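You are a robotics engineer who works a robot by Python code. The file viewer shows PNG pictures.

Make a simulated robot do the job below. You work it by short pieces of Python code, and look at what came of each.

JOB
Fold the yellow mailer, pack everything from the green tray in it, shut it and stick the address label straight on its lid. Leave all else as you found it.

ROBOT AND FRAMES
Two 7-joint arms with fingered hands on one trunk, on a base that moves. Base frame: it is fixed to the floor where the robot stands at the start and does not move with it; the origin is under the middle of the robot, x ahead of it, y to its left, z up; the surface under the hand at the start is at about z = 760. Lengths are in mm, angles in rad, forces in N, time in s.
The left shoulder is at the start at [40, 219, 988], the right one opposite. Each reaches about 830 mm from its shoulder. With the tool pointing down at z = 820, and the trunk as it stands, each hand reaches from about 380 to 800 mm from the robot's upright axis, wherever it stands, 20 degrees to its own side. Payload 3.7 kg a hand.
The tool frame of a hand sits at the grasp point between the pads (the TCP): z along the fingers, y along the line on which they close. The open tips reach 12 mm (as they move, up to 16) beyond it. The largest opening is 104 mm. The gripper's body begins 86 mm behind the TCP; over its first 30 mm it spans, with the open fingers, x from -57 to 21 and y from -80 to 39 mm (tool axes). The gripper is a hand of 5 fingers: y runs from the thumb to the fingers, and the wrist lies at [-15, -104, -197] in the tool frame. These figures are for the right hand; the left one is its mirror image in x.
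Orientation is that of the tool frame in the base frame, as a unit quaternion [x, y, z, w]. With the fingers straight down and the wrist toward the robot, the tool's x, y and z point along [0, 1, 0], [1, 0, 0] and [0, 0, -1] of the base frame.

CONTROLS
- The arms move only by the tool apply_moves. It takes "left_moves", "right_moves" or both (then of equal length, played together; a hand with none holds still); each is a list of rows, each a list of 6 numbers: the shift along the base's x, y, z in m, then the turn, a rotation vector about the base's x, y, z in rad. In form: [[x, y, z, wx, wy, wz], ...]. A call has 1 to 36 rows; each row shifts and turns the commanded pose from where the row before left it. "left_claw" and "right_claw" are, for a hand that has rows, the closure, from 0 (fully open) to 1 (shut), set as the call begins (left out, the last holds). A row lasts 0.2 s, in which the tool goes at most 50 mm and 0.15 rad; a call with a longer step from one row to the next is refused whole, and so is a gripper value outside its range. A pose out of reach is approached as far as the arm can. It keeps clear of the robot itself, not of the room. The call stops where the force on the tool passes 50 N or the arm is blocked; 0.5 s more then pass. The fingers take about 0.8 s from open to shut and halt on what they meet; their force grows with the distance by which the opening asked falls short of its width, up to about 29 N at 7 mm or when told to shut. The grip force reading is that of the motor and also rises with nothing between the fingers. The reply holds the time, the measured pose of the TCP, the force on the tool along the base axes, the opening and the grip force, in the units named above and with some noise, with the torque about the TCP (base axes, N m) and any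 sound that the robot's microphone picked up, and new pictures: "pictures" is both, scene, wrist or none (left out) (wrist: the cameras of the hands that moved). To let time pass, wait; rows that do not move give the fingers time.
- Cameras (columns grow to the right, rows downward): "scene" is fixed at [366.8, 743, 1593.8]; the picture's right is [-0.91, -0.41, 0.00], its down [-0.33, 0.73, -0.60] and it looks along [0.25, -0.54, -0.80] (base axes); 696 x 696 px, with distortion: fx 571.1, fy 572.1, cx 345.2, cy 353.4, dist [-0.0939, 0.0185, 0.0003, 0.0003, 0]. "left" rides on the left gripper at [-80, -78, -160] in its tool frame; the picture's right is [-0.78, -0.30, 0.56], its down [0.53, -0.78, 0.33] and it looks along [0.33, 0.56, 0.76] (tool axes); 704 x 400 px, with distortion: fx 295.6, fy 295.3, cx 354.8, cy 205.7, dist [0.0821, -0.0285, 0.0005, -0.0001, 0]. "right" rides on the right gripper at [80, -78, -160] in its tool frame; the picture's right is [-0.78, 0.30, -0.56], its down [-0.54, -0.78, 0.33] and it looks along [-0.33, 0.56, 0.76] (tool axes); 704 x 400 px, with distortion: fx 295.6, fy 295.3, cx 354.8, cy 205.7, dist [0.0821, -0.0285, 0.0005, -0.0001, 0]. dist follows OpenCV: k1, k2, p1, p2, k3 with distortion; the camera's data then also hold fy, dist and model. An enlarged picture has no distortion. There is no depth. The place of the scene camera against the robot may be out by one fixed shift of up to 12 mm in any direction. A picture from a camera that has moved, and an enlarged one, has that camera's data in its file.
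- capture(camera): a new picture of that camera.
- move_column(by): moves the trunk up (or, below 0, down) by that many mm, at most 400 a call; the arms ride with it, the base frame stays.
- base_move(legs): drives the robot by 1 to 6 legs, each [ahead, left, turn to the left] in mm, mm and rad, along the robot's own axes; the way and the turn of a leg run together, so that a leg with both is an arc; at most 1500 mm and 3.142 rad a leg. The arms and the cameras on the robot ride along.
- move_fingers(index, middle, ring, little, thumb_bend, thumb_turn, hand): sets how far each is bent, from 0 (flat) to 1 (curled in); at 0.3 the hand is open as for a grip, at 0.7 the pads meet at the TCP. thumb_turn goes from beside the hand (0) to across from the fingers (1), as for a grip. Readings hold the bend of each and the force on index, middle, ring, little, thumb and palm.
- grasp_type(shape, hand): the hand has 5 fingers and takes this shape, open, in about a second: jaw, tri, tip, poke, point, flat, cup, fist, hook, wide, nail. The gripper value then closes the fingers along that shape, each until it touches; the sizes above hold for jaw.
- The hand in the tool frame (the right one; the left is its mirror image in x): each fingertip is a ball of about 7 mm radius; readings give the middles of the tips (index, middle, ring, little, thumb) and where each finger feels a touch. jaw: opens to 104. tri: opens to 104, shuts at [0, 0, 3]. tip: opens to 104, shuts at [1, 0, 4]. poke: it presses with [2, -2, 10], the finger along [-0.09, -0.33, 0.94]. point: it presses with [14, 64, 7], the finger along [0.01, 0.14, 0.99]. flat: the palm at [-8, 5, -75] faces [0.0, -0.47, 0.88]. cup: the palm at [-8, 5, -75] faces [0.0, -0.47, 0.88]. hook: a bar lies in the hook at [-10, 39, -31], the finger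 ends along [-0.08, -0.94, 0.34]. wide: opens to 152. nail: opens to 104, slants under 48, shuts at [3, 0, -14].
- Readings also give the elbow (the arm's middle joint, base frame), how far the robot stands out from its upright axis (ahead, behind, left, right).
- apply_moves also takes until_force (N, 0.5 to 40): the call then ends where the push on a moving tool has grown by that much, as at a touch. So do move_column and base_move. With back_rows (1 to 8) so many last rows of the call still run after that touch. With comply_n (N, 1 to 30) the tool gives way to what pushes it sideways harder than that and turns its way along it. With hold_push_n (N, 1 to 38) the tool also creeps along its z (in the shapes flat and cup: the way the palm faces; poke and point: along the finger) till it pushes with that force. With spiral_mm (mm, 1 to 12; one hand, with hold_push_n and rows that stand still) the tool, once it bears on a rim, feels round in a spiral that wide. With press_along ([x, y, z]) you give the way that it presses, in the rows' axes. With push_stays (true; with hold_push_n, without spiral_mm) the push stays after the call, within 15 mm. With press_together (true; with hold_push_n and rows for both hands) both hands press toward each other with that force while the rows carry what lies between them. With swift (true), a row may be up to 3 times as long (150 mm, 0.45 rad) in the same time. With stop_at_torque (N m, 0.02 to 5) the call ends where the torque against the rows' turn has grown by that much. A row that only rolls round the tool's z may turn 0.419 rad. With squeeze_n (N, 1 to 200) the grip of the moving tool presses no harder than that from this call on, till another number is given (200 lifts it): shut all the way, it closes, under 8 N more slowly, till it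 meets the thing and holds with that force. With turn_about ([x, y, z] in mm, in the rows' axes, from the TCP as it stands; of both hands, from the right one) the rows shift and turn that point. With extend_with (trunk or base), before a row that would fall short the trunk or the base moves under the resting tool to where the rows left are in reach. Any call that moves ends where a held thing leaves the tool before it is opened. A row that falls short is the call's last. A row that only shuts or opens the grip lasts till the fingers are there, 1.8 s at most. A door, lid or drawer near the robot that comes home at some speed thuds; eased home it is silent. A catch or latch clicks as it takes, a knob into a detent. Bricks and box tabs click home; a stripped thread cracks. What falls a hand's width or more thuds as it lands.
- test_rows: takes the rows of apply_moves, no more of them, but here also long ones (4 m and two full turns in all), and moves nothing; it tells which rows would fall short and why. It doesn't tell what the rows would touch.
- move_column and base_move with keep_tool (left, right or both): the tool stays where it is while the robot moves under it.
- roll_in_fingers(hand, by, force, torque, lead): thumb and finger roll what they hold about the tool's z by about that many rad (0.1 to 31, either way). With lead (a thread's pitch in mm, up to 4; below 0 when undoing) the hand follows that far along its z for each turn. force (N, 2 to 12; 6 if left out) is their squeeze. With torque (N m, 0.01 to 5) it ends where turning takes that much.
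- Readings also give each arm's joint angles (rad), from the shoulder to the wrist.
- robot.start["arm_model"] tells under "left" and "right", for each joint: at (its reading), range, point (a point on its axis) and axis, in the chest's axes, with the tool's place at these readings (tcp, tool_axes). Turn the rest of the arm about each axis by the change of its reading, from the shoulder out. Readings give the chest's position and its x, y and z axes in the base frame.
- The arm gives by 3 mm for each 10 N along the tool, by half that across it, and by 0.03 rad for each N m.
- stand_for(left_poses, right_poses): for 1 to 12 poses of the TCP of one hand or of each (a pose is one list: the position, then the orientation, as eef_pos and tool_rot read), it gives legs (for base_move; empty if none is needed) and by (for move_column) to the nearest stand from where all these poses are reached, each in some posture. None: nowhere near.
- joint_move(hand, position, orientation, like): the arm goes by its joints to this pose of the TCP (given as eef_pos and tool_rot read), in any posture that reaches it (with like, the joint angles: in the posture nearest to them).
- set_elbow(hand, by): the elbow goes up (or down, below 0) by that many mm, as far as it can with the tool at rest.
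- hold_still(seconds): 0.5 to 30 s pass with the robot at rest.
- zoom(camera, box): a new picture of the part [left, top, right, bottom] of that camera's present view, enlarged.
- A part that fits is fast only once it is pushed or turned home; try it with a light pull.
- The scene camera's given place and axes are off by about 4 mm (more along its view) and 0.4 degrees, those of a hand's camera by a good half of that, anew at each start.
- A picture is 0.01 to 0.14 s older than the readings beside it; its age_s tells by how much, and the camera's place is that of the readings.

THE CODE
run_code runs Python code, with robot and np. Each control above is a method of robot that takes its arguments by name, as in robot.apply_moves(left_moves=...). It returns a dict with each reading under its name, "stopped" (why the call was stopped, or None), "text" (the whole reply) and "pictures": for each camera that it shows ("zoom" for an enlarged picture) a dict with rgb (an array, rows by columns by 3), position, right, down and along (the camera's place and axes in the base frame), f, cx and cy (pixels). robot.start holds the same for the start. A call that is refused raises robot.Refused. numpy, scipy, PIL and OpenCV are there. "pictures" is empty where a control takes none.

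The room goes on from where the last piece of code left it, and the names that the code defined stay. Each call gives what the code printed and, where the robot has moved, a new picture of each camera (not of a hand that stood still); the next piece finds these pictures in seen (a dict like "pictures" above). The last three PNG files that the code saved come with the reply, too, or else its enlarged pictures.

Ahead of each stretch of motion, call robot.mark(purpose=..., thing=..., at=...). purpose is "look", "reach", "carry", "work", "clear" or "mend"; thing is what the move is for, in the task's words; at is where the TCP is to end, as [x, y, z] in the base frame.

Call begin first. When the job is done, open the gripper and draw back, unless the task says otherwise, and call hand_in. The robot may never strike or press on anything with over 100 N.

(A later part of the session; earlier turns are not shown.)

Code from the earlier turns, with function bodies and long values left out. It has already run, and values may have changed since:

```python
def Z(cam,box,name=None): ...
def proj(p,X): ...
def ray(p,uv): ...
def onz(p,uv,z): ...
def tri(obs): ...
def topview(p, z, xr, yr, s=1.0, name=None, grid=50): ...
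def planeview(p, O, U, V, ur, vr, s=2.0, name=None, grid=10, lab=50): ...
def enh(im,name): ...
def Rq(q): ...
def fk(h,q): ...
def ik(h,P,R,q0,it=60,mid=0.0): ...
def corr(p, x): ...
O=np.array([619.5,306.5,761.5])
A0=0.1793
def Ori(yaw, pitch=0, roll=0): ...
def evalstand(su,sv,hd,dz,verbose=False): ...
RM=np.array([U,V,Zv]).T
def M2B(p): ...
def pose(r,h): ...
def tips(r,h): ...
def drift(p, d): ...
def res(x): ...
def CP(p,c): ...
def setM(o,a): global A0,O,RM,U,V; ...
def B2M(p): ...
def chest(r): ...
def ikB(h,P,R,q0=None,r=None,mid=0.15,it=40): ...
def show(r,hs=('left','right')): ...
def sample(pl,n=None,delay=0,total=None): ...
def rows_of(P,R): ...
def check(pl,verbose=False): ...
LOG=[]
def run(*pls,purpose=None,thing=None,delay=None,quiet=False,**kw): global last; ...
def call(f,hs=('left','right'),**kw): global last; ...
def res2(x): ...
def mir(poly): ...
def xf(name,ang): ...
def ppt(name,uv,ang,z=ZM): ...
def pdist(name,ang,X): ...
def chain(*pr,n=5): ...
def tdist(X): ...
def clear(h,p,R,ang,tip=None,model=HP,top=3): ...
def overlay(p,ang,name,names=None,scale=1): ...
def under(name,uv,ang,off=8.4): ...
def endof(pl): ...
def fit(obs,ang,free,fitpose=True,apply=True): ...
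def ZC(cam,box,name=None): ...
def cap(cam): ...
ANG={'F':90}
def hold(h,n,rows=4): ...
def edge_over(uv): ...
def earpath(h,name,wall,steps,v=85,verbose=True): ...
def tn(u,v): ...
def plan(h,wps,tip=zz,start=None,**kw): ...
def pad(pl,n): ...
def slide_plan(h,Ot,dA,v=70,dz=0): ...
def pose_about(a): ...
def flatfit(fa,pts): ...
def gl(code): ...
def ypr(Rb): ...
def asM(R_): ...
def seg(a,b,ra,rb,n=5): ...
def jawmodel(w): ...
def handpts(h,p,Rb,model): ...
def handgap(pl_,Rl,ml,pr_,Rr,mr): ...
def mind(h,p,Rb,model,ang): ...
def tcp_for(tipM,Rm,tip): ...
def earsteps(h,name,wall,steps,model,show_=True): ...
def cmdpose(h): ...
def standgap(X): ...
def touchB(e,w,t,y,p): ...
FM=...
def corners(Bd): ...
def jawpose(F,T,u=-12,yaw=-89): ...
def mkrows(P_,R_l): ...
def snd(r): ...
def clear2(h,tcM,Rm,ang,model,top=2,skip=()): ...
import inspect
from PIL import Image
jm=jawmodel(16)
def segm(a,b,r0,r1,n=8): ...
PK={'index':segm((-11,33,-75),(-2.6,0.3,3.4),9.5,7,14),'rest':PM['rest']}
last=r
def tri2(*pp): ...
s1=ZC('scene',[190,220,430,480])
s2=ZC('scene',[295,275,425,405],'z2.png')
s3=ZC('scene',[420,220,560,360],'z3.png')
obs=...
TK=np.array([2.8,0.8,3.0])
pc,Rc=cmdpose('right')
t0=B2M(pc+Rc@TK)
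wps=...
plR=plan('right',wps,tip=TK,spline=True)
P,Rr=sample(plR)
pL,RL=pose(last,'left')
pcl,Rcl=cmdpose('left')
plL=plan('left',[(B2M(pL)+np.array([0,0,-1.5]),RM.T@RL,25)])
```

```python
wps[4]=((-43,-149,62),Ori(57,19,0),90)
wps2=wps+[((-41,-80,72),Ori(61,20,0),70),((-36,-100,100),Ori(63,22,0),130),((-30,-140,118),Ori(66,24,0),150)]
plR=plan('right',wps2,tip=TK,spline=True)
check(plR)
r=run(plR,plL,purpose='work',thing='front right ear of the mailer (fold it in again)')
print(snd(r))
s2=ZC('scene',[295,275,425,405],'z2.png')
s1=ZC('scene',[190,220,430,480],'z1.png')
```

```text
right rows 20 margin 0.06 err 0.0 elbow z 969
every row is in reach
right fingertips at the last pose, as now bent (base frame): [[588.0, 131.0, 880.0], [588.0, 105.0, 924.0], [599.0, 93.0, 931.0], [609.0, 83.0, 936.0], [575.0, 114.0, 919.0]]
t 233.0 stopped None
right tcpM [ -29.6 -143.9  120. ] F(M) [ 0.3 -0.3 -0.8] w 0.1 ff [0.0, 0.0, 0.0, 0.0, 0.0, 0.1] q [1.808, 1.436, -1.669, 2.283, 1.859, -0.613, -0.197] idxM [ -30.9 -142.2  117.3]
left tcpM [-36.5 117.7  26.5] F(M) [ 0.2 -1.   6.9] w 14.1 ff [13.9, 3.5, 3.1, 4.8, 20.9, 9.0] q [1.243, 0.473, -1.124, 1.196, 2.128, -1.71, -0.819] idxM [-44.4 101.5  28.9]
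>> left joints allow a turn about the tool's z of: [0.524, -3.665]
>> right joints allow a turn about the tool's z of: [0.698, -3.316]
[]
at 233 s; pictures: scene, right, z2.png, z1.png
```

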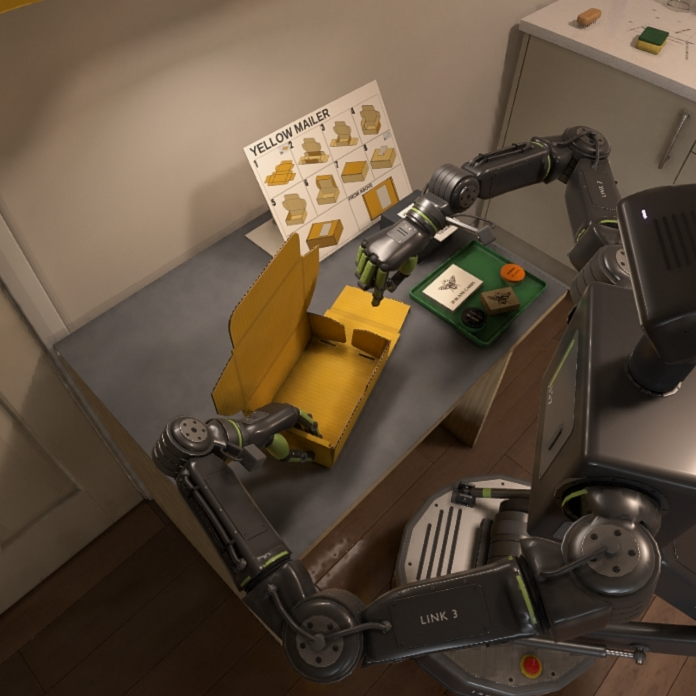

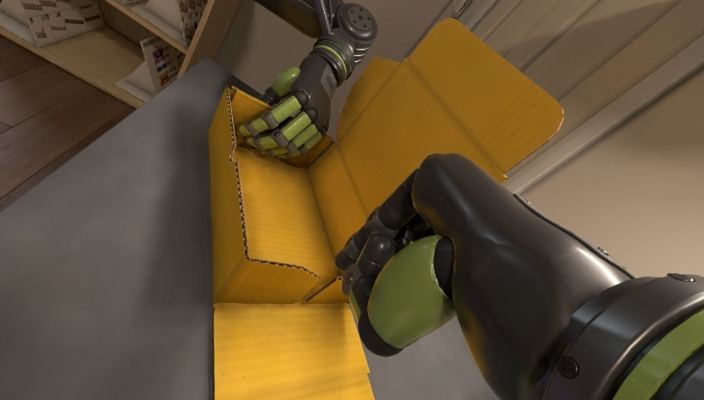

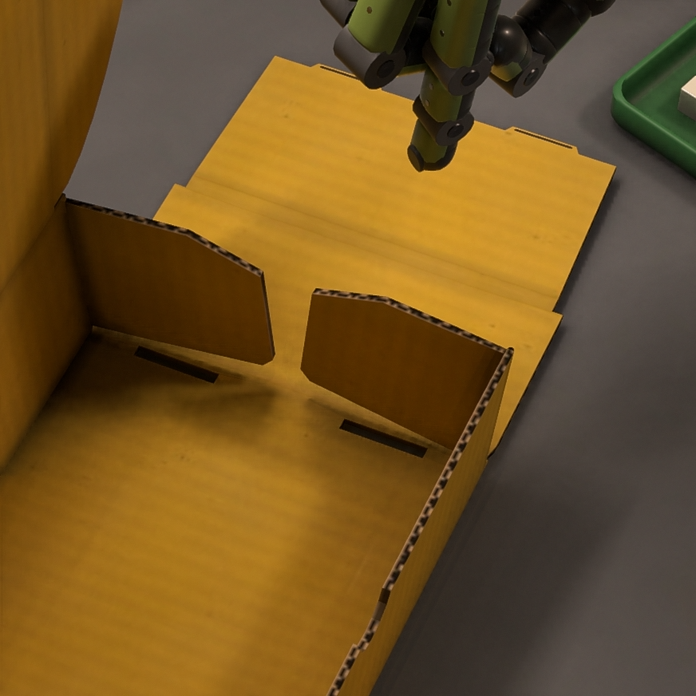

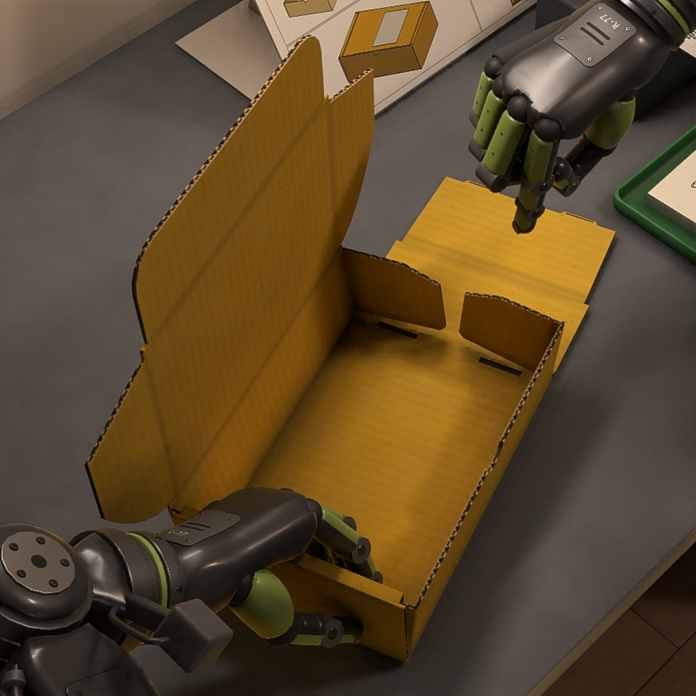

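```python
tray_s=ZC('scene',[405,225,555,365],'z3.png')
b=ZC('right',[190,200,400,400],'z2.png')
obs=[(s1,'oL',(-75.4,115.1),-2.6,(405,662)),
(s1,'F',(-142,112.4),-1.3,(413,608)),
(s2,'F',(-142,-112.4),-1.3,(511,350)),
(s2,'oR',(-75.4,-183.5),0,(562,316)),
(s2,'oR',(75.4,-183.5),0,(175,184)),
(s2,'iR',(68.5,-255.9),0,(276,56)),
(s2,'iR',(-68.5,-255.9),0,(615,166)),
(s2,'eFR',(-137.2,-157),-1.3,(389,300)),
(s2,'eFR',(-124.2,-181.8),-1.3,(315,291)),
(s2,'eFR',(-81.5,-181.8),0,(301,369)),
(s2,'eBR',(137.2,-157),-1.3,(189,233)),
(s2,'eBR',(124.2,-181.8),-1.3,(262,272)),
(s2,'eBR',(81.5,-181.8),0,(272,356)),
(s2,'B',(142.3,-112.4),-1.3,(63,197)),
(s2,'base',(-39.1,-108.75),0,(383,439)),
(s2,'base',(39.1,-108.75),0,(176,365)),
(s1,'lid',(286.6,105.1),-1.3,(143,349)),
(s1,'lid',(286.6,-105.1),-1.3,(327,98)),
(s1,'dL',(260,163.4),-1.3,(87,464)),
(s1,'dR',(260,-163.4),-1.3,(372,70)),
]
r_=fit(obs,ANG,['F','B','lid','eFR','eBR','dL','dR','oR'],True,True)
print(O,np.degrees(A0),{k:round(v,1) for k,v in ANG.items()})
overlay(s1,ANG,'z1.png')
pL,RL=pose(last,'left')
print([B2M(pL+RL@np.array(t)) for t in last['left_touch'] if t is not None], ypr(RL))
```

```text
shift(M) [ 4.6 -0.2  0. ] turn deg 1.65 {'F': 85.4, 'B': 84.7, 'lid': 6.4, 'eFR': 85.2, 'eBR': 85.6, 'dL': -1.6, 'dR': 0.6, 'oR': 0.6} res mm [ 0.6  0.6  0.6  0.2 -0.5  0.7 -0.3  0.6 -0.2 -1.  -0.6 -0.9  0.3  1.1 -0.9  0.3  0.5  0.2  0.8  0.1  0.1 -0.8  0.1  0.1 -0.2  0.5  0.3 -1.4 -0.4  0.2 -0.2
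 -0.6 -0.7  2.   0.5 -1.7 -0.3  0.7  0.6 -1.7]
[626.2 271.3 762.6] 0.13092255650258505 {'F': 85.4, 'eFL': 90, 'B': 84.7, 'lid': 6.4, 'eBL': 90, 'dL': -1.6, 'oL': 90.3, 'bL': 85, 'iL': 95, 'eFR': 85.2, 'eBR': 85.6, 'oR': 0.6, 'bR': 0, 'iR': 0, 'dR': 0.6, 'tuck': 0}
[array([-45.1, 107.5,  28.8]), array([-28.7, 108.1,  22.1]), array([-13.8, 107.6,  15.3]), array([ 42.2, 106.4,  69. ]), array([-42.6, 117.3,  28.8])] [-96.1   9.4 -29.5]
at 233 s; pictures: z3.png, z2.png, z1.png
```

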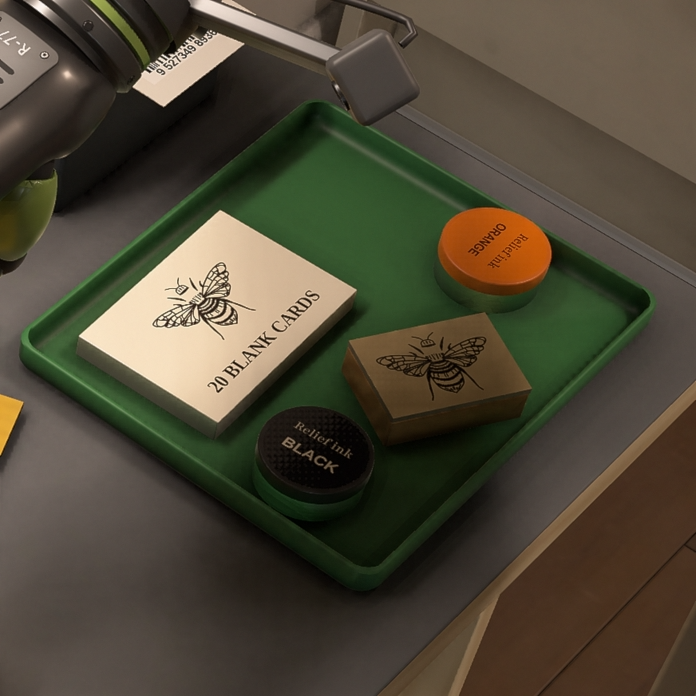

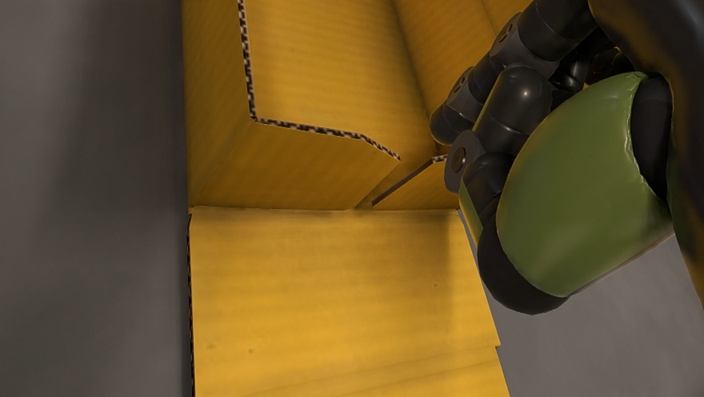

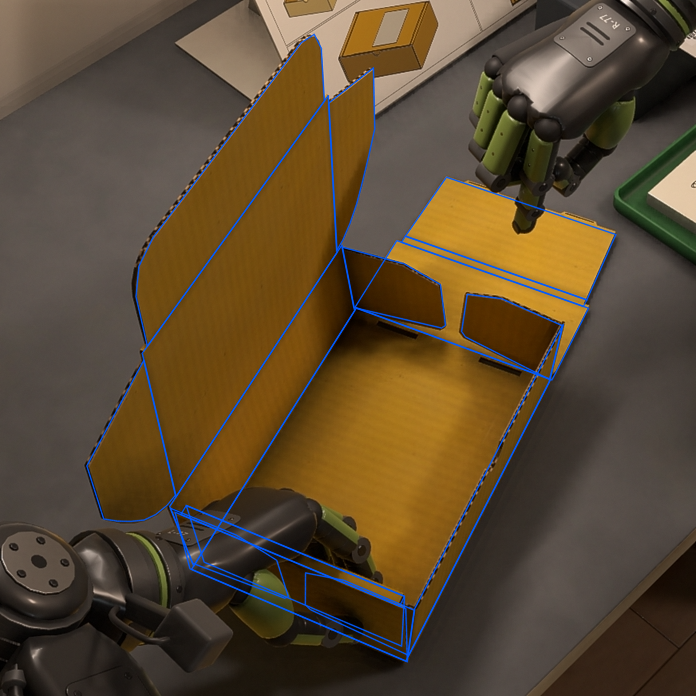

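```python
for w in (16,50,73,104):
    m=jawmodel(w)
    print(w,'middle',m['middle'][[0,4,9]].round(0).tolist(),'thumb',m['thumb'][[0,4,9]].round(0).tolist())
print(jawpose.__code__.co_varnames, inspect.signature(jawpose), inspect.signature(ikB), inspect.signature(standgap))
for i,r_ in enumerate(LOG[-16:]):
    try:
        if 'left_eef_pos' in r_:
            p_,R_=pose(r_,'left')
            print(len(LOG)-16+i, r_['time'], B2M(p_), ypr(R_), r_['left_grip_width'], r_['left_ft_force'], r_['left_finger forces'], r_['left_shape'])
    except Exception as e: print(e)
```

```text
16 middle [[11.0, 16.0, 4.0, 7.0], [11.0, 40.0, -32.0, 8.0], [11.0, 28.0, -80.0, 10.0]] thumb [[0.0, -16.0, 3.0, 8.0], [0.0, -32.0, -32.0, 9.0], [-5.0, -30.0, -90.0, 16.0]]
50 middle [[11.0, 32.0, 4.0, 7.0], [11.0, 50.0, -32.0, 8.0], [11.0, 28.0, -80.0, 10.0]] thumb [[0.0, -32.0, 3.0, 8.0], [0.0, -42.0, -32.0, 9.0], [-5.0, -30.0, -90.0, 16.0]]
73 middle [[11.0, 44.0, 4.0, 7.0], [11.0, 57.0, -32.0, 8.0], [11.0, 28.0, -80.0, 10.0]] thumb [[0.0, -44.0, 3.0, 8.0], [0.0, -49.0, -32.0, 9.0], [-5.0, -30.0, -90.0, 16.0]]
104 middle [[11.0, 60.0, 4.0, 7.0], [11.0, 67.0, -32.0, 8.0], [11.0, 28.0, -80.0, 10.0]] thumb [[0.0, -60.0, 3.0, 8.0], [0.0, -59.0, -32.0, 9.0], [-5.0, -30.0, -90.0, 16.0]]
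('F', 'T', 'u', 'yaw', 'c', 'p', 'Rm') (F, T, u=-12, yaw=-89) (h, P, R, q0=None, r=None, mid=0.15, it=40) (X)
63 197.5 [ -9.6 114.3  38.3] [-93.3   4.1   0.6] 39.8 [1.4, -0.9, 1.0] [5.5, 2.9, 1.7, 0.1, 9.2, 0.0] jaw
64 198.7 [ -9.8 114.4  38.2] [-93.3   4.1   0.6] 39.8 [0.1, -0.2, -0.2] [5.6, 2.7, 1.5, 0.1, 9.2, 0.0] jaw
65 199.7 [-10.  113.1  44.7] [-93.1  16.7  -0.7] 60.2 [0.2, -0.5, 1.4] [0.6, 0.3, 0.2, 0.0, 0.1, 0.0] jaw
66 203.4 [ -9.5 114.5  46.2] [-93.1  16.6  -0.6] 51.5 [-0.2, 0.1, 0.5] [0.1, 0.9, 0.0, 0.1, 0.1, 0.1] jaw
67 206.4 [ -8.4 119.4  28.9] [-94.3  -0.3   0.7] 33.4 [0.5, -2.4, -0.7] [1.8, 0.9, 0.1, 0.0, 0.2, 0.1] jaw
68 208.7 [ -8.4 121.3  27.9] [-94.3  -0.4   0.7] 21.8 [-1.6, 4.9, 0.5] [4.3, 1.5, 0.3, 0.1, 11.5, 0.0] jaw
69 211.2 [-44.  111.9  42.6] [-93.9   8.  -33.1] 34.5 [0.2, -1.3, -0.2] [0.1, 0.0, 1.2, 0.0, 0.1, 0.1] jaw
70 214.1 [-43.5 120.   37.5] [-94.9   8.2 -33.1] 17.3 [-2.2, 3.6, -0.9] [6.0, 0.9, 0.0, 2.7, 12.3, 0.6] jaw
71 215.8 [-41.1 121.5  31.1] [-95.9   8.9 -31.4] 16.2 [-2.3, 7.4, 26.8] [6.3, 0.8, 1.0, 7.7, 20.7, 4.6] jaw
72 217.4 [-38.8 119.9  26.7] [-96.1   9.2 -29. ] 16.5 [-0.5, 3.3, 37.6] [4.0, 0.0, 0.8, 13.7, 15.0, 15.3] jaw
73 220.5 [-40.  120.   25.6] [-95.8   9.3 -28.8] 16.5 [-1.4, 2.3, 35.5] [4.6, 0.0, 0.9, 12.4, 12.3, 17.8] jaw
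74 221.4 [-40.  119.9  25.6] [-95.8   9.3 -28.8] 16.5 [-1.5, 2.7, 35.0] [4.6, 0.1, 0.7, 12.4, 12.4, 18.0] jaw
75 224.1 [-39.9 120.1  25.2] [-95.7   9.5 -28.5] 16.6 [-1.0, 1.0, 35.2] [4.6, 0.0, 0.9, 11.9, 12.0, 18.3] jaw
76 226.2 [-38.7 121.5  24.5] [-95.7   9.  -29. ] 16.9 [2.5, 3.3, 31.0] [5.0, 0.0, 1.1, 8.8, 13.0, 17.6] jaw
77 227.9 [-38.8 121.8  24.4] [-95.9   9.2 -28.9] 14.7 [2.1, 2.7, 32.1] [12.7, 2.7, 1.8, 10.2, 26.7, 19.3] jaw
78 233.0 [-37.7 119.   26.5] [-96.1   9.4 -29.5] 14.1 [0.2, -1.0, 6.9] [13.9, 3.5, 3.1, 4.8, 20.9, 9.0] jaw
at 233 s; pictures: none, as the robot has not moved
```

```python
from scipy.spatial.transform import Rotation as Rot
sd=ZC('scene',[360,170,480,290],'z1.png')
print('disp FL bottom',B2M(onz(tray_s,np.array([57.,213]),760)[0]))
for nm,px in [('BL',(22,345)),('BR',(310,100)),('FR',(657,300)),('FL',(370,578))]:
    X=onz(tray_s,np.array(px,float),776)[0]; print('tray',nm,X,B2M(X))
TMF=np.array([-11,105.6,-20.3])   # right flat middle tip
def tiltM(p,th):
    Rt=Rot.from_euler('x',-th,degrees=True).as_matrix(); c0=np.array([0,116.4,-2.6])
    return c0+Rt@(np.array(p,float)-c0)
def wing(al,de,s,u=2,th=0,fb=0.38):
    A=dict(ANG); A['oR']=al; A['bR']=fb*de; A['iR']=(1-fb)*de
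    return tiltM(np.array(under('iR',(u,-190-s),A)).reshape(-1),th)
for al,de,s,th in [(0,0,66,8),(0,0,50,8),(12,3,50,4),(28,8,50,0),(45,14,51,0),(63,21,52,0),(80,30,52,0),(90,90,45,0)]:
    print(al,de,wing(al,de,s,th=th))
```

```text
disp FL bottom [ -40.2 -374.8   -2.6]
tray BL [568.3  -5.9 776. ] [ -58.6 -277.    13.4]
tray BR [ 501.6 -207.4  776. ] [-125.7 -478.4   13.4]
tray FR [ 325.7 -148.2  776. ] [-301.5 -418.8   13.4]
tray FL [396.1  53.5 776. ] [-230.7 -217.2   13.4]
0 0 [   2.  -253.4   42.2]
0 0 [   2.  -237.5   40. ]
12 3 [   2.  -236.4   44. ]
28 8 [   2.  -226.5   56.8]
45 14 [   2.  -201.1   91.5]
63 21 [   2.  -162.1  116.6]
80 30 [   2.  -116.9  124.3]
90 90 [  2.  -66.4  80.9]
at 233 s; pictures: z1.png
```

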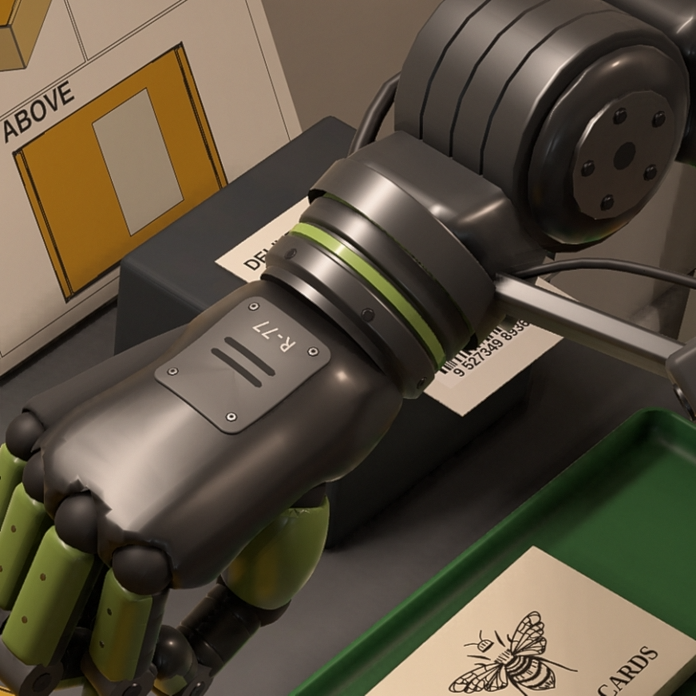

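```python
E1=np.array([0.941,-0.337,0]); E2=np.array([-0.337,-0.941,0])
def boxd(X,c0,ext):
    d=X-c0; q=np.c_[d@E1,d@E2,d[:,2]]
    lo=np.array([e[0] for e in ext]); hi=np.array([e[1] for e in ext])
    dd=np.maximum(np.maximum(lo-q,q-hi),0); return np.linalg.norm(dd,axis=1)
def envgap(h,p,Rb,model):
    H=handpts(h,p,Rb,model); X=H[:,:3]; rr=H[:,3]
    t=(X[:,2]-760-rr).min()
    tr=(boxd(X,np.array([396.,56,760]),[(-3,187),(-3,220),(0,17)])-rr).min()
    it=(boxd(X,np.array([396.,56,760]),[(10,165),(8,200),(0,32)])-rr).min()
    di=(boxd(X,np.array([587.,-104,760]),[(-3,130),(-3,110),(0,68)])-rr).min()
    lb=(boxd(X,np.array([587.,-104,760]),[(-50,0),(15,95),(55,72)])-rr).min()
    st=min(float(np.min(standgap(x)))-r_ for x,r_ in zip(X[::4],rr[::4]))
    return 'table %d tray %d items %d disp %d label %d stand %d'%(t,tr,it,di,lb,st)
wpsA=[((0,-150,150),Ori(74,10,0),220),((2,-255,95),Ori(80,0,0),200),((2,-277,52),Ori(82,-3,0),120),((2,-268,27),Ori(82,-3,0),80)]
plR=plan('right',wpsA,tip=TMF,spline=True)
check(plR)
P,Rr=sample(plR)
for p_,R_ in zip(P,Rr):
    Rb=R_.as_matrix()
    print(B2M(p_+Rb@TMF), mind('right',p_,Rb,FM,ANG), envgap('right',p_,Rb,FM))
pcl,Rcl=cmdpose('left'); pl0=B2M(pcl); Rl0=RM.T@Rcl
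def ltilt(th): return tiltM(pl0,th), Rot.from_euler('x',-th,degrees=True).as_matrix()@Rl0
plL=plan('left',[(*ltilt(4),5),(*ltilt(8),5)])
check(plL); print(len(sample(plL)[0]), ltilt(8)[0], ypr(RM@ltilt(8)[1]))
```

```text
right rows 11 margin 0.25 err 0.0 elbow z 981
every row is in reach
right fingertips at the last pose, as now bent (base frame): [[601.0, -100.0, 772.0], [612.0, -103.0, 822.0], [627.0, -108.0, 830.0], [640.0, -112.0, 837.0], [597.0, -101.0, 816.0]]
Traceback (most recent call last):
  File "code179", line 21, in <module>
    print(B2M(p_+Rb@TMF), mind('right',p_,Rb,FM,ANG), envgap('right',p_,Rb,FM))
                                                      ~~~~~~^^^^^^^^^^^^^^^^^^
  File "code179", line 13, in envgap
    st=min(float(np.min(standgap(x)))-r_ for x,r_ in zip(X[::4],rr[::4]))
  File "code179", line 13, in <genexpr>
    st=min(float(np.min(standgap(x)))-r_ for x,r_ in zip(X[::4],rr[::4]))
                        ~~~~~~~~^^^
  File "code113", line 16, in standgap
    def standgap(X): return ((X[:,:3]-SA)@sn-X[:,3]).min()
                              ~^^^^^^
IndexError: too many indices for array: array is 1-dimensional, but 2 were indexed
at 233 s; pictures: scene
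```

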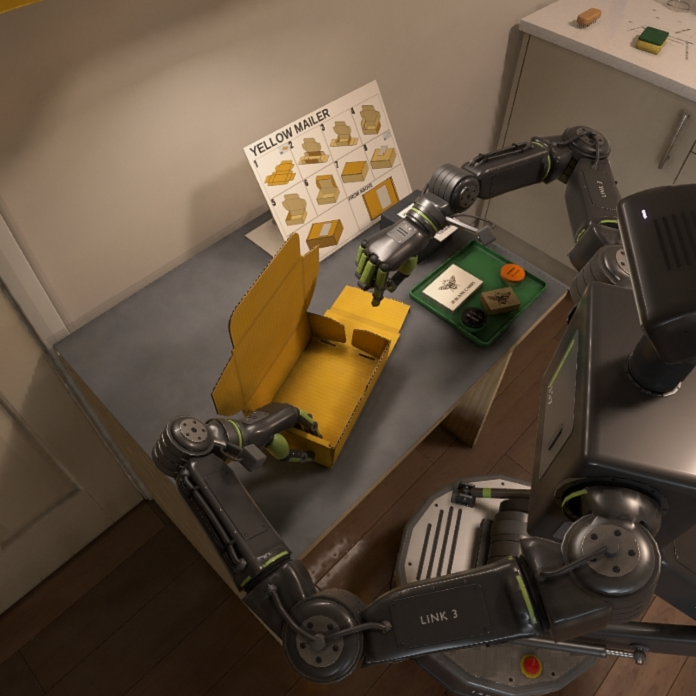

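```python
def envgap(h,p,Rb,model):
    H=handpts(h,p,Rb,model); X=H[:,:3]; rr=H[:,3]
    t=(X[:,2]-760-rr).min()
    tr=(boxd(X,np.array([396.,56,760]),[(-3,187),(-3,220),(0,17)])-rr).min()
    it=(boxd(X,np.array([396.,56,760]),[(10,165),(8,200),(0,32)])-rr).min()
    di=(boxd(X,np.array([587.,-104,760]),[(-3,130),(-3,110),(0,68)])-rr).min()
    lb=(boxd(X,np.array([587.,-104,760]),[(-50,0),(15,95),(55,72)])-rr).min()
    return 'table %d tray %d items %d disp %d label %d stand %d'%(t,tr,it,di,lb,standgap(H))
for p_,R_ in zip(P,Rr):
    Rb=R_.as_matrix()
    print(B2M(p_+Rb@TMF), mind('right',p_,Rb,FM,ANG), envgap('right',p_,Rb,FM))
pcl,Rcl=cmdpose('left'); pl0=B2M(pcl); Rl0=RM.T@Rcl
def ltilt(th): return tiltM(pl0,th), Rot.from_euler('x',-th,degrees=True).as_matrix()@Rl0
plL=plan('left',[(*ltilt(4),5),(*ltilt(8),5)])
check(plL); print(len(sample(plL)[0]), ltilt(8)[0], ypr(RM@ltilt(8)[1]))
```

```text
[ 12.  -67.1 180.5] f/dR 35 f/lid 38 f/tuck 53 table 165 tray 165 items 152 disp 151 label 140 stand 222
[  9.5 -80.6 175.4] f/dR 36 f/lid 44 f/tuck 58 table 160 tray 165 items 152 disp 151 label 140 stand 217
[   4.7 -108.2  165.1] f/dR 37 f/lid 53 f/tuck 72 table 150 tray 168 items 154 disp 143 label 143 stand 206
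[   0.6 -142.4  152.7] f/dR 47 f/lid 74 f/eFR 83 table 138 tray 165 items 155 disp 133 label 134 stand 193
[  -0.8 -177.1  140.5] f/dR 60 f/eFR 91 f/eBR 92 table 126 tray 146 items 136 disp 123 label 123 stand 177
[   0.1 -211.1  126.2] f/dR 80 f/iR 109 f/eFR 110 table 112 tray 121 items 115 disp 115 label 113 stand 159
[   1.5 -241.5  107.1] f/iR 90 f/z0 94 f/dR 106 table 94 tray 96 items 96 disp 93 label 93 stand 139
[   2.1 -260.    89.6] f/iR 74 f/z0 77 f/bR 105 table 77 tray 78 items 78 disp 72 label 73 stand 124
[   2.1 -272.6   71.5] f/z0 59 f/iR 60 f/bR 102 table 59 tray 61 items 65 disp 52 label 53 stand 112
[   2.  -277.    51.9] f/z0 40 f/iR 44 f/bR 97 table 39 tray 45 items 53 disp 34 label 37 stand 101
[   2.  -273.1   37.7] f/z0 25 f/iR 31 f/bR 88 table 25 tray 35 items 40 disp 24 label 27 stand 96
[   2. -268.   27.] f/z0 15 f/iR 19 f/bR 80 table 14 tray 28 items 31 disp 18 label 22 stand 92
left rows 4 margin 0.28 err 0.0 elbow z 886
every row is in reach
left fingertips at the last pose, as now bent (base frame): [[579.0, 381.0, 790.0], [595.0, 379.0, 782.0], [611.0, 379.0, 775.0], [630.0, 375.0, 779.0], [583.0, 399.0, 787.0]]
5 [-38.8 125.6  22.3] [-100.5   18.6  -29.6]
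at 233 s; pictures: scene
```

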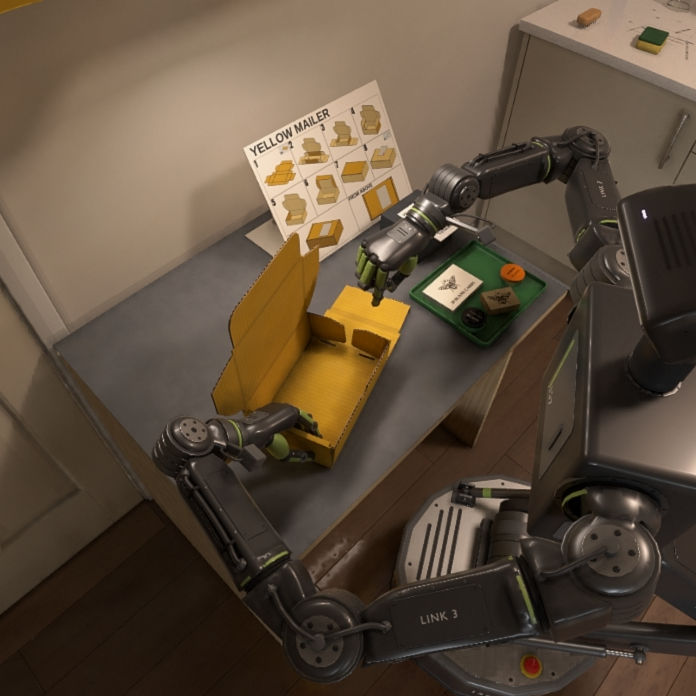

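```python
robot.mark(purpose='reach',thing='right wing of the mailer',at=np.round(M2B((-12,-372,13)),1).tolist())
r=call('grasp_type',hs=('right',),shape='flat',hand='right')
wpsA=[((0,-150,150),Ori(74,10,0),220),((2,-255,98),Ori(80,-2,0),200),((2,-277,56),Ori(82,-6,0),120),((2,-268,31),Ori(82,-6,0),80)]
plR=plan('right',wpsA,tip=TMF,spline=True)
plL=plan('left',[(*ltilt(4.5),2.6),(*ltilt(9),2.6)])
print(len(sample(plR)[0]),len(sample(plL)[0]))
r=run(plR,plL,purpose='reach',thing='right wing of the mailer')
print(snd(r), r['right_fingertips'])
s2=ZC('scene',[295,225,445,375],'z2.png')
b=ZC('right',[60,40,400,300],'z1.png')
```

```text
t 233.9 stopped None
right tcpM [ -38.2 -142.6  120.1] F(M) [-0.1  0.   0. ] w 0.1 ff [0.0, 0.0, 0.0, 0.1, 0.1, 0.0] q [1.808, 1.436, -1.669, 2.283, 1.859, -0.613, -0.197] idxM [-12.  -69.2 174.7]
12 10
t 236.7 stopped None
right tcpM [ -24.3 -373.9   20.7] F(M) [-0.1  0.2 -0.8] w 0.1 ff [0.1, 0.0, 0.1, 0.1, 0.0, 0.0] q [1.632, 1.527, -1.611, 1.752, 2.059, -1.323, -1.121] idxM [ -23.4 -276.3   33.1]
left tcpM [-36.4 123.3  25.4] F(M) [-0.4 -2.   7.4] w 12.7 ff [16.3, 4.4, 1.6, 4.9, 23.1, 8.5] q [1.183, 0.489, -1.063, 1.157, 2.196, -1.719, -0.916] idxM [-43.9 108.7  30. ]
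>> left joints allow a turn about the tool's z of: [0.524, -3.665]
>> right joints allow a turn about the tool's z of: [3.491, -2.269]
[] [[12.4, 95.1, -21.9], [-9.8, 105.8, -19.7], [-32.7, 96.4, -24.2], [-54.5, 76.3, -37.2], [41.1, 56.0, -46.9]]
at 237 s; pictures: scene, right, left, z2.png, z1.png
```

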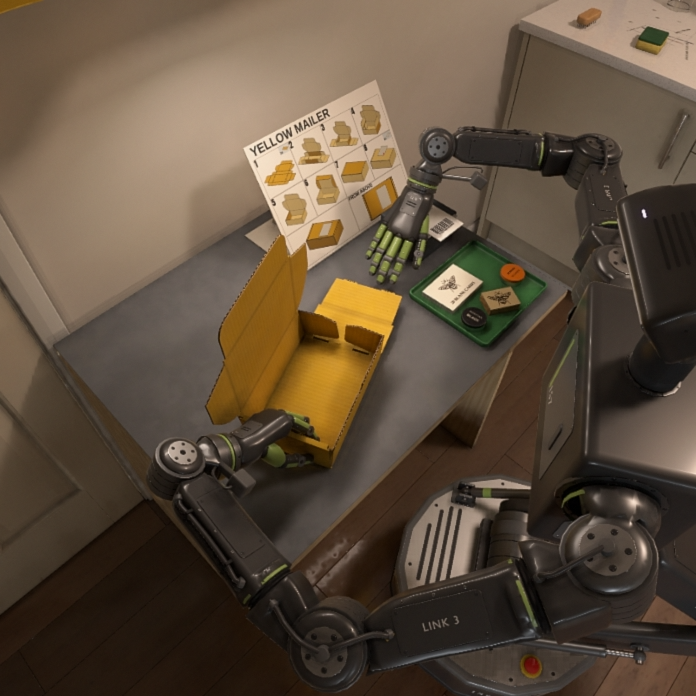

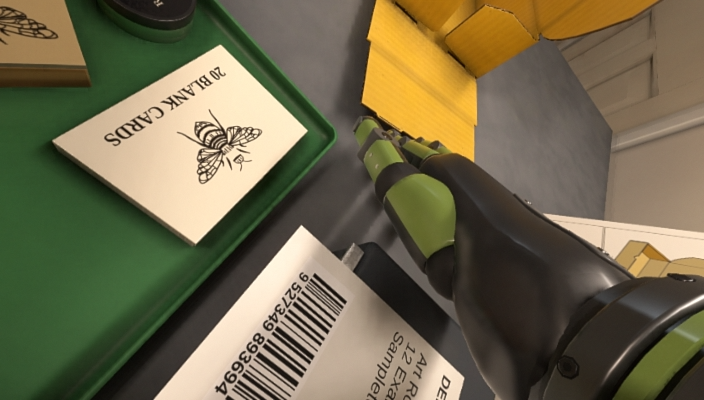

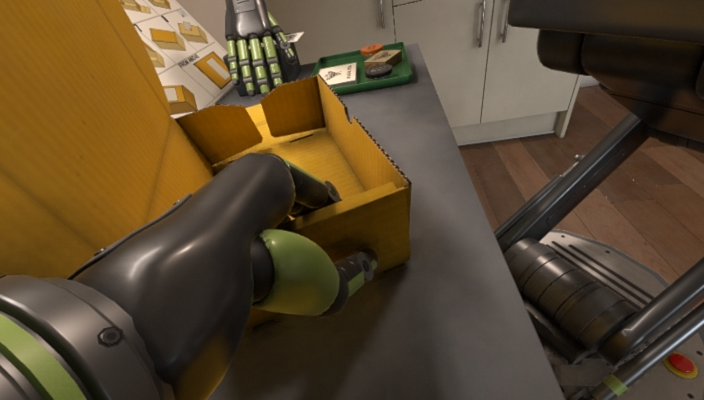

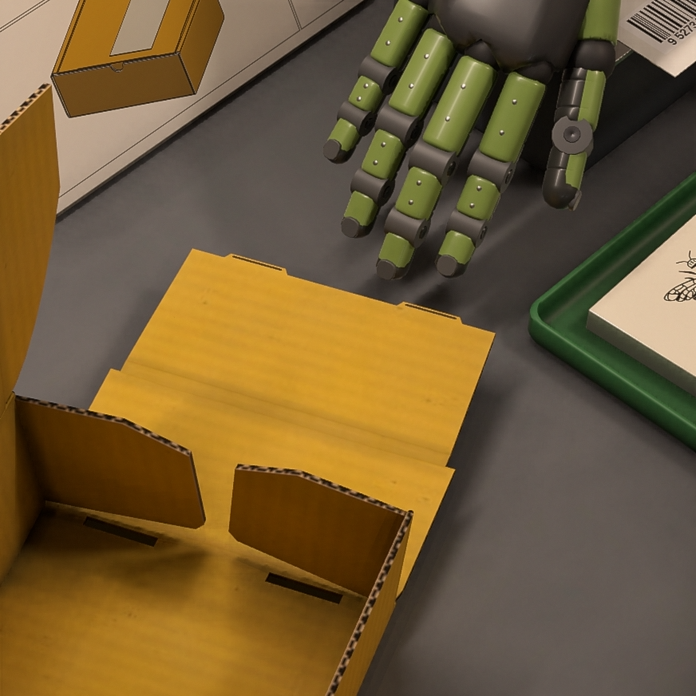

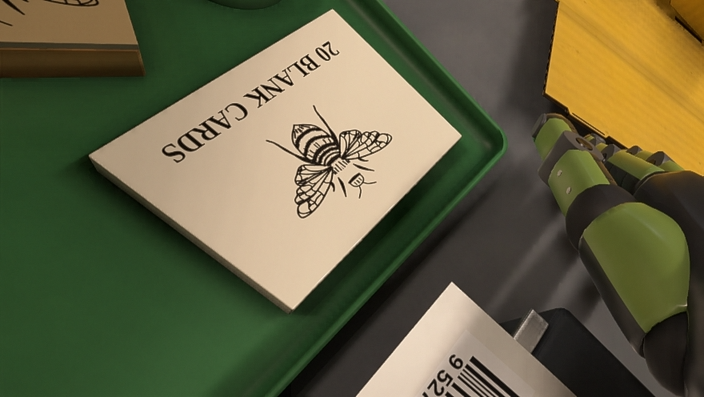

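```python
x,e=tri2((s2,(494,334)),(b,(546,95))); print('wing front corner',B2M(x),e, tiltM((-68.5,-255.9,0),9))
x,e=tri2((s2,(454,469)),(b,(556,24))); print('outer wall corner',B2M(x),e, tiltM((-75.4,-183.5,0),9))
tray_r1=b
tray_r2=ZC('right',[0,0,230,130],'z1.png')
lab_r1=ZC('right',[130,200,490,400],'z2.png')
tray_s=ZC('scene',[405,225,555,365],'z3.png')
tray_l=ZC('left',[300,25,430,100])
```

```text
wing front corner [ -50.1 -253.8   23.2] [0.2, 0.2] [ -68.5 -250.9   58.2]
outer wall corner [ -55.6 -189.9   10.6] [3.0, 3.0] [ -75.4 -179.4   46.9]
at 237 s; pictures: z1.png, z2.png, z3.png
```

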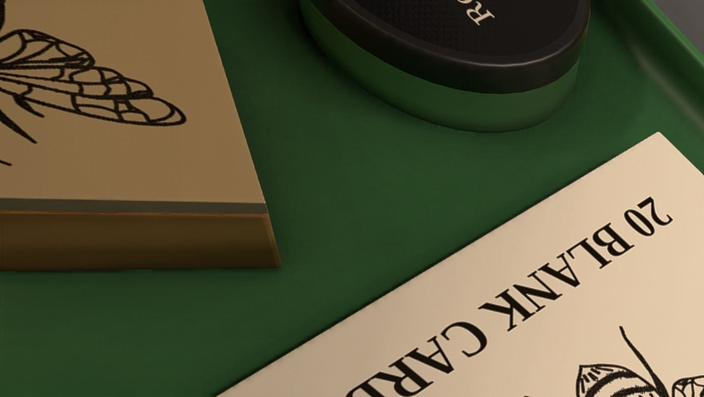

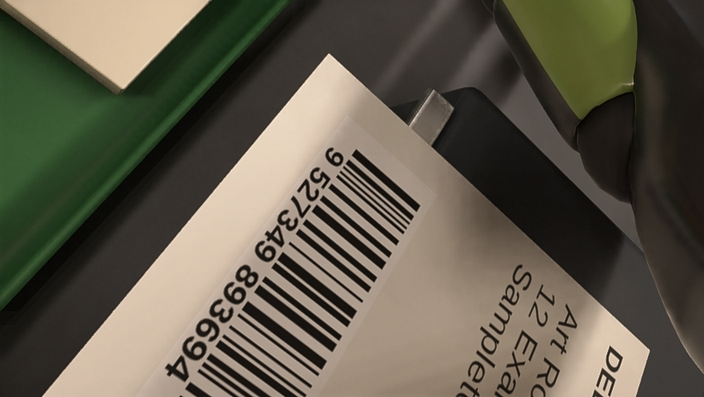

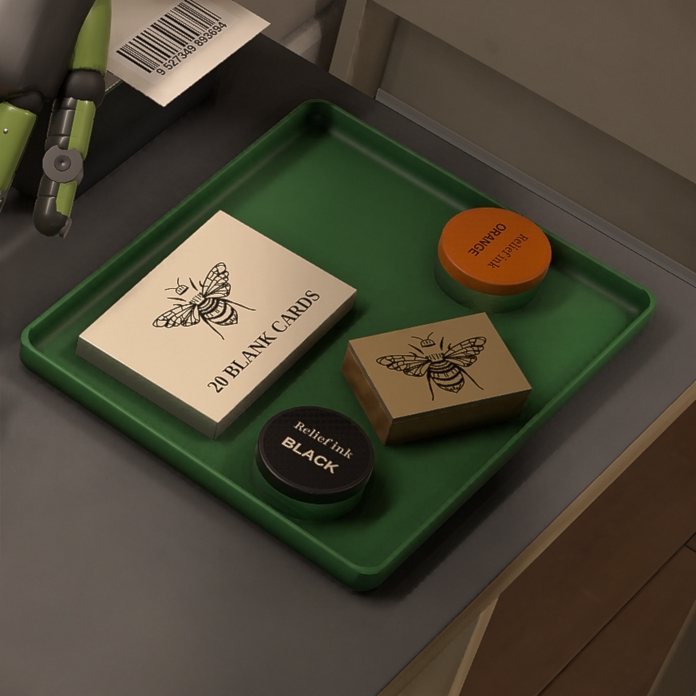

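```python
from scipy.optimize import least_squares
s1=ZC('scene',[190,220,430,480],'z1.png')
lc=ZC('left',[150,50,450,290],'z2.png')
rc=ZC('right',[330,0,560,170],'z3.png')
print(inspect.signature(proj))
```

```text
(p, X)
at 237 s; pictures: z1.png, z2.png, z3.png
```

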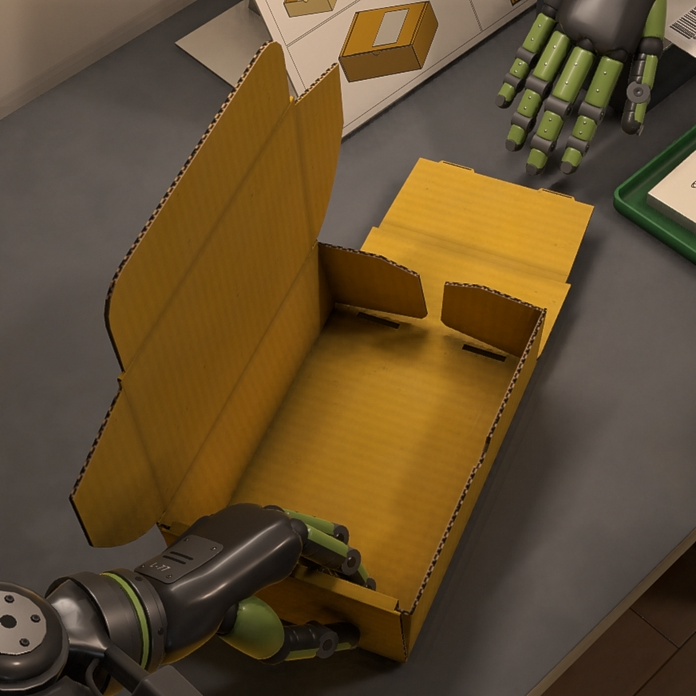

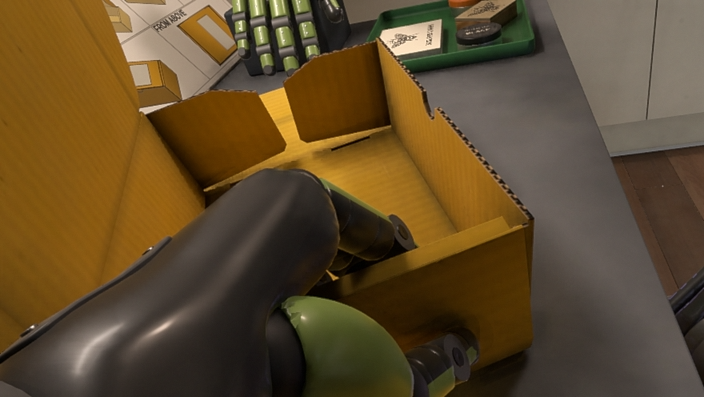

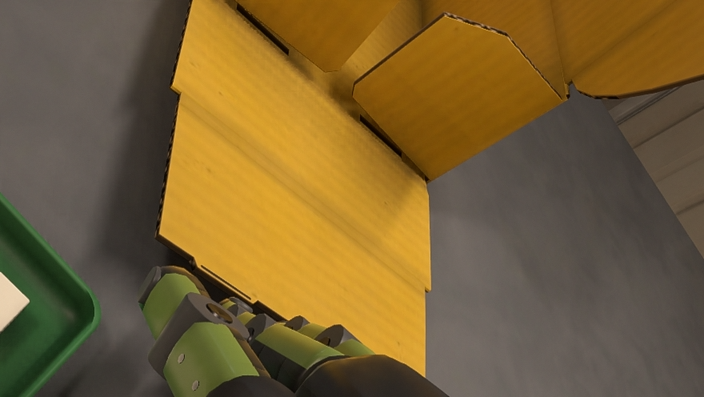

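```python
def fit6(obs,ang,free,x0=None,prior=None):
    def model(x):
        A=dict(ang)
        for k,v in zip(free,x[6:]): A[k]=v
        Rt=Rot.from_rotvec(np.radians(x[3:6])).as_matrix()
        return A,Rt
    def res(x):
        A,Rt=model(x); out=[]
        for p,nm,uv,z,px in obs:
            X=M2B(Rt@ppt(nm,uv,A,z)[0]+x[:3])
            d=ray(p,np.array(px,float))[0]; d=d/np.linalg.norm(d); v=X-np.array(p['position'])
            e=v-(v@d)*d
            out+= [e@np.array(p['right']), e@np.array(p['down'])]
        if prior is not None: out+=list(prior(x))
        return np.array(out)
    if x0 is None: x0=np.r_[np.zeros(6),[ang[k] for k in free]]
    s=least_squares(res,x0,loss='soft_l1',f_scale=1.5)
    A,Rt=model(s.x)
    print('shift',s.x[:3],'rot deg',s.x[3:6],{k:round(A[k],1) for k in free},'res',res(s.x))
    return s.x,A,Rt
obs=[(s1,'oL',(-75.4,115.1),-2.6,(403,662)),
(s1,'F',(-142,112.4),-1.3,(409,612)),
(s2,'F',(-142,-112.4),-1.3,(409,513)),
(s2,'oR',(-75.4,-183.5),0,(454,469)),
(s2,'oR',(75.4,-183.5),0,(110,369)),
(s2,'iR',(68.5,-255.9),0,(193,249)),
(s2,'iR',(-68.5,-255.9),0,(494,334)),
(s2,'B',(142.3,-112.4),-1.3,(15,396)),
(s2,'base',(-39.1,-108.75),0,(304,588)),
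(s2,'base',(39.1,-108.75),0,(121,531)),
(s2,'eBR',(124.2,-181.8),-1.3,(190,453)),
(s2,'eBR',(137.2,-157),-1.3,(126,420)),
(rc,'iR',(-68.5,-255.9),0,(160,234)),
(rc,'oR',(-75.4,-183.5),0,(173,87)),
(rc,'oR',(75.4,-183.5),0,(431,290)),
(rc,'eBR',(124.2,-181.8),-1.3,(445,14)),
(rc,'eBR',(137.2,-157),-1.3,(507,35)),
(lc,'F',(-142,-112.4),-1.3,(378,39)),
(lc,'F',(-142,112.4),-1.3,(531,221)),
(lc,'oL',(-75.4,115.1),-2.6,(531,346)),
(lc,'B',(142.3,-112.4),-1.3,(143,114)),
]
x6,A6,R6=fit6(obs,ANG,['F','B','eBR','oR'])
for nm,uv in [('iR',(0,-255.9)),('iR',(-68.5,-255.9)),('iR',(68.5,-255.9)),('base',(0,-115.1)),('base',(-74,115.1)),('base',(74,115.1))]:
    print(nm,uv,R6@ppt(nm,uv,A6,-2.6)[0]+x6[:3])
print(ypr(pose(last,'left')[1]))
```

```text
shift [6.2 4.  5. ] rot deg [-3.6  1.2  2.5] {'F': np.float64(84.7), 'B': np.float64(85.0), 'eBR': np.float64(85.5), 'oR': np.float64(0.4)} res [ 0.7  0.7 -0.5  1.1 -0.2  0.4  0.   0.5  0.7 -0.1  0.2 -0.3  1.  -0.1 -1.  -0.7 -0.4  0.4 -0.3  0.4 -0.2  0.2 -1.   0.5 -0.1  0.7  0.3 -0.   0.8  0.2 -0.5
  1.7 -0.4  0.9  0.3 -1.4 -0.4 -0.3  0.2 -1.1  0.3 -2. ]
iR (0, -255.9) [  17.6 -251.3   19.5]
iR (-68.5, -255.9) [ -50.8 -254.2   21. ]
iR (68.5, -255.9) [  86.  -248.3   18. ]
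base (0, -115.1) [  11.3 -110.9    9.6]
base (-74, 115.1) [-72.9 115.4  -3.2]
base (74, 115.1) [ 74.9 121.8  -6.5]
[-100.6   18.9  -28.6]
at 237 s; pictures: none, as the robot has not moved
```

```python
plL=plan('left',[(*ltilt(12),2.6),(*ltilt(15),2.6)])
check(plL)
r=run(plL,purpose='work',thing='mailer (tip it so that the right wing lifts off the table)')
s2=ZC('scene',[295,225,445,375],'z2.png')
rc=ZC('right',[330,0,560,170],'z3.png')
```

```text
left rows 6 margin 0.25 err 0.0 elbow z 870
every row is in reach
left fingertips at the last pose, as now bent (base frame): [[580.0, 385.0, 790.0], [595.0, 383.0, 783.0], [611.0, 383.0, 775.0], [630.0, 380.0, 780.0], [582.0, 403.0, 786.0]]
t 238.4 stopped None
left tcpM [-36.9 128.2  26.3] F(M) [-1.7 -0.7  9.6] w 12.2 ff [15.8, 4.5, 1.6, 5.0, 22.5, 9.1] q [1.136, 0.492, -1.014, 1.115, 2.253, -1.737, -0.993] idxM [-43.2 112.8  31.4]
>> left joints allow a turn about the tool's z of: [0.349, -3.84]
at 238 s; pictures: scene, left, z2.png, z3.png
```

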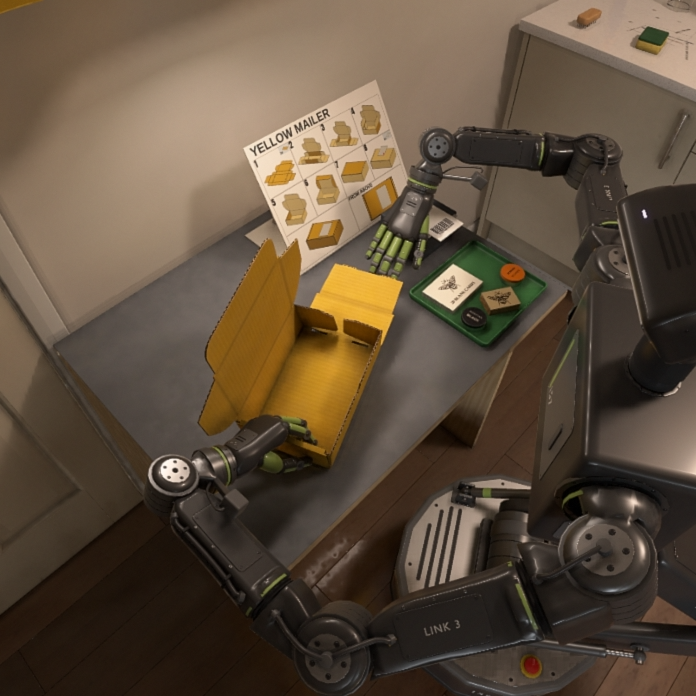

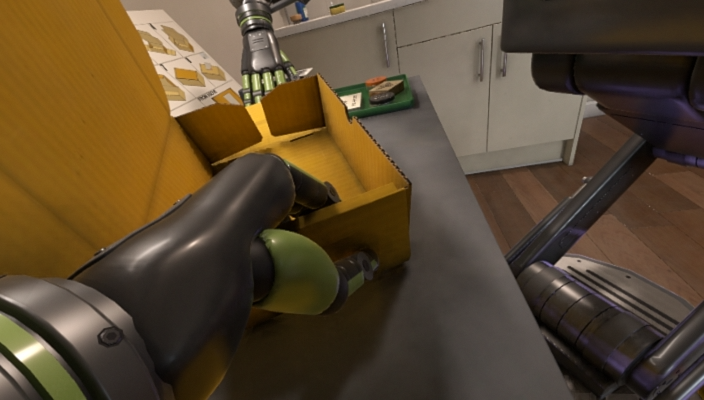

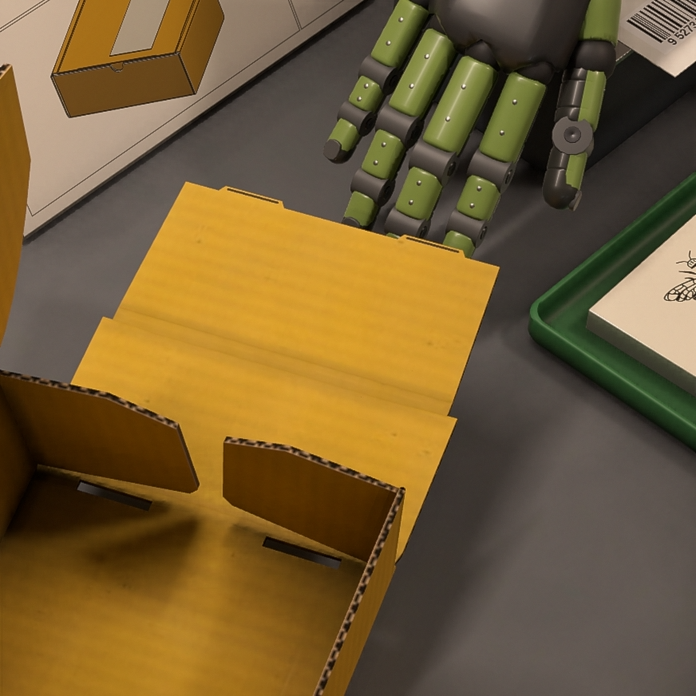

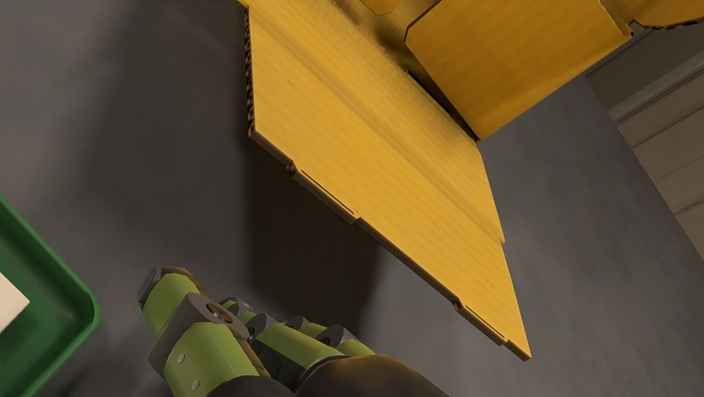

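```python
for pa,pb,uv in [((499,267),(253,130),(-68.5,-255.9)),((185,182),(531,356),(68.5,-255.9)),((102,318),(505,240),(75.4,-183.5))]:
    x,e=tri2((s2,pa),(rc,pb)); print(uv,B2M(x),e)
# box frame once level again: keep the measured turn and shift
Rz=Rot.from_euler('z',2.5,degrees=True).as_matrix(); sh=np.array([6.0,3.5,0])
def wingM(al,de,s,u=0,th=0): return Rz@wing(al,de,s,u=u,th=th)+sh
st=[(0,0,48,8.5),(10,2,49,5.5),(22,6,50,2.5),(36,11,51,0),(50,16,51,0),(65,22,52,0),(80,30,52,0)]
for q in st: print(q,wingM(q[0],q[1],q[2],th=q[3]))
```

```text
(-68.5, -255.9) [ -51.  -247.2   69.6] [0.7, 0.7]
(68.5, -255.9) [  85.7 -241.    65.6] [0.7, 0.7]
(75.4, -183.5) [  89.6 -170.    51.5] [0.5, 0.5]
(0, 0, 48, 8.5) [  16.3 -231.4   42.8]
(10, 2, 49, 5.5) [  16.3 -231.6   47.7]
(22, 6, 50, 2.5) [  16.  -226.5   58.2]
(36, 11, 51, 0) [  15.4 -212.6   74.7]
(50, 16, 51, 0) [  14.3 -187.4   99.7]
(65, 22, 52, 0) [  12.8 -153.3  118.4]
(80, 30, 52, 0) [  11.1 -113.3  124.3]
at 238 s; pictures: none, as the robot has not moved
```

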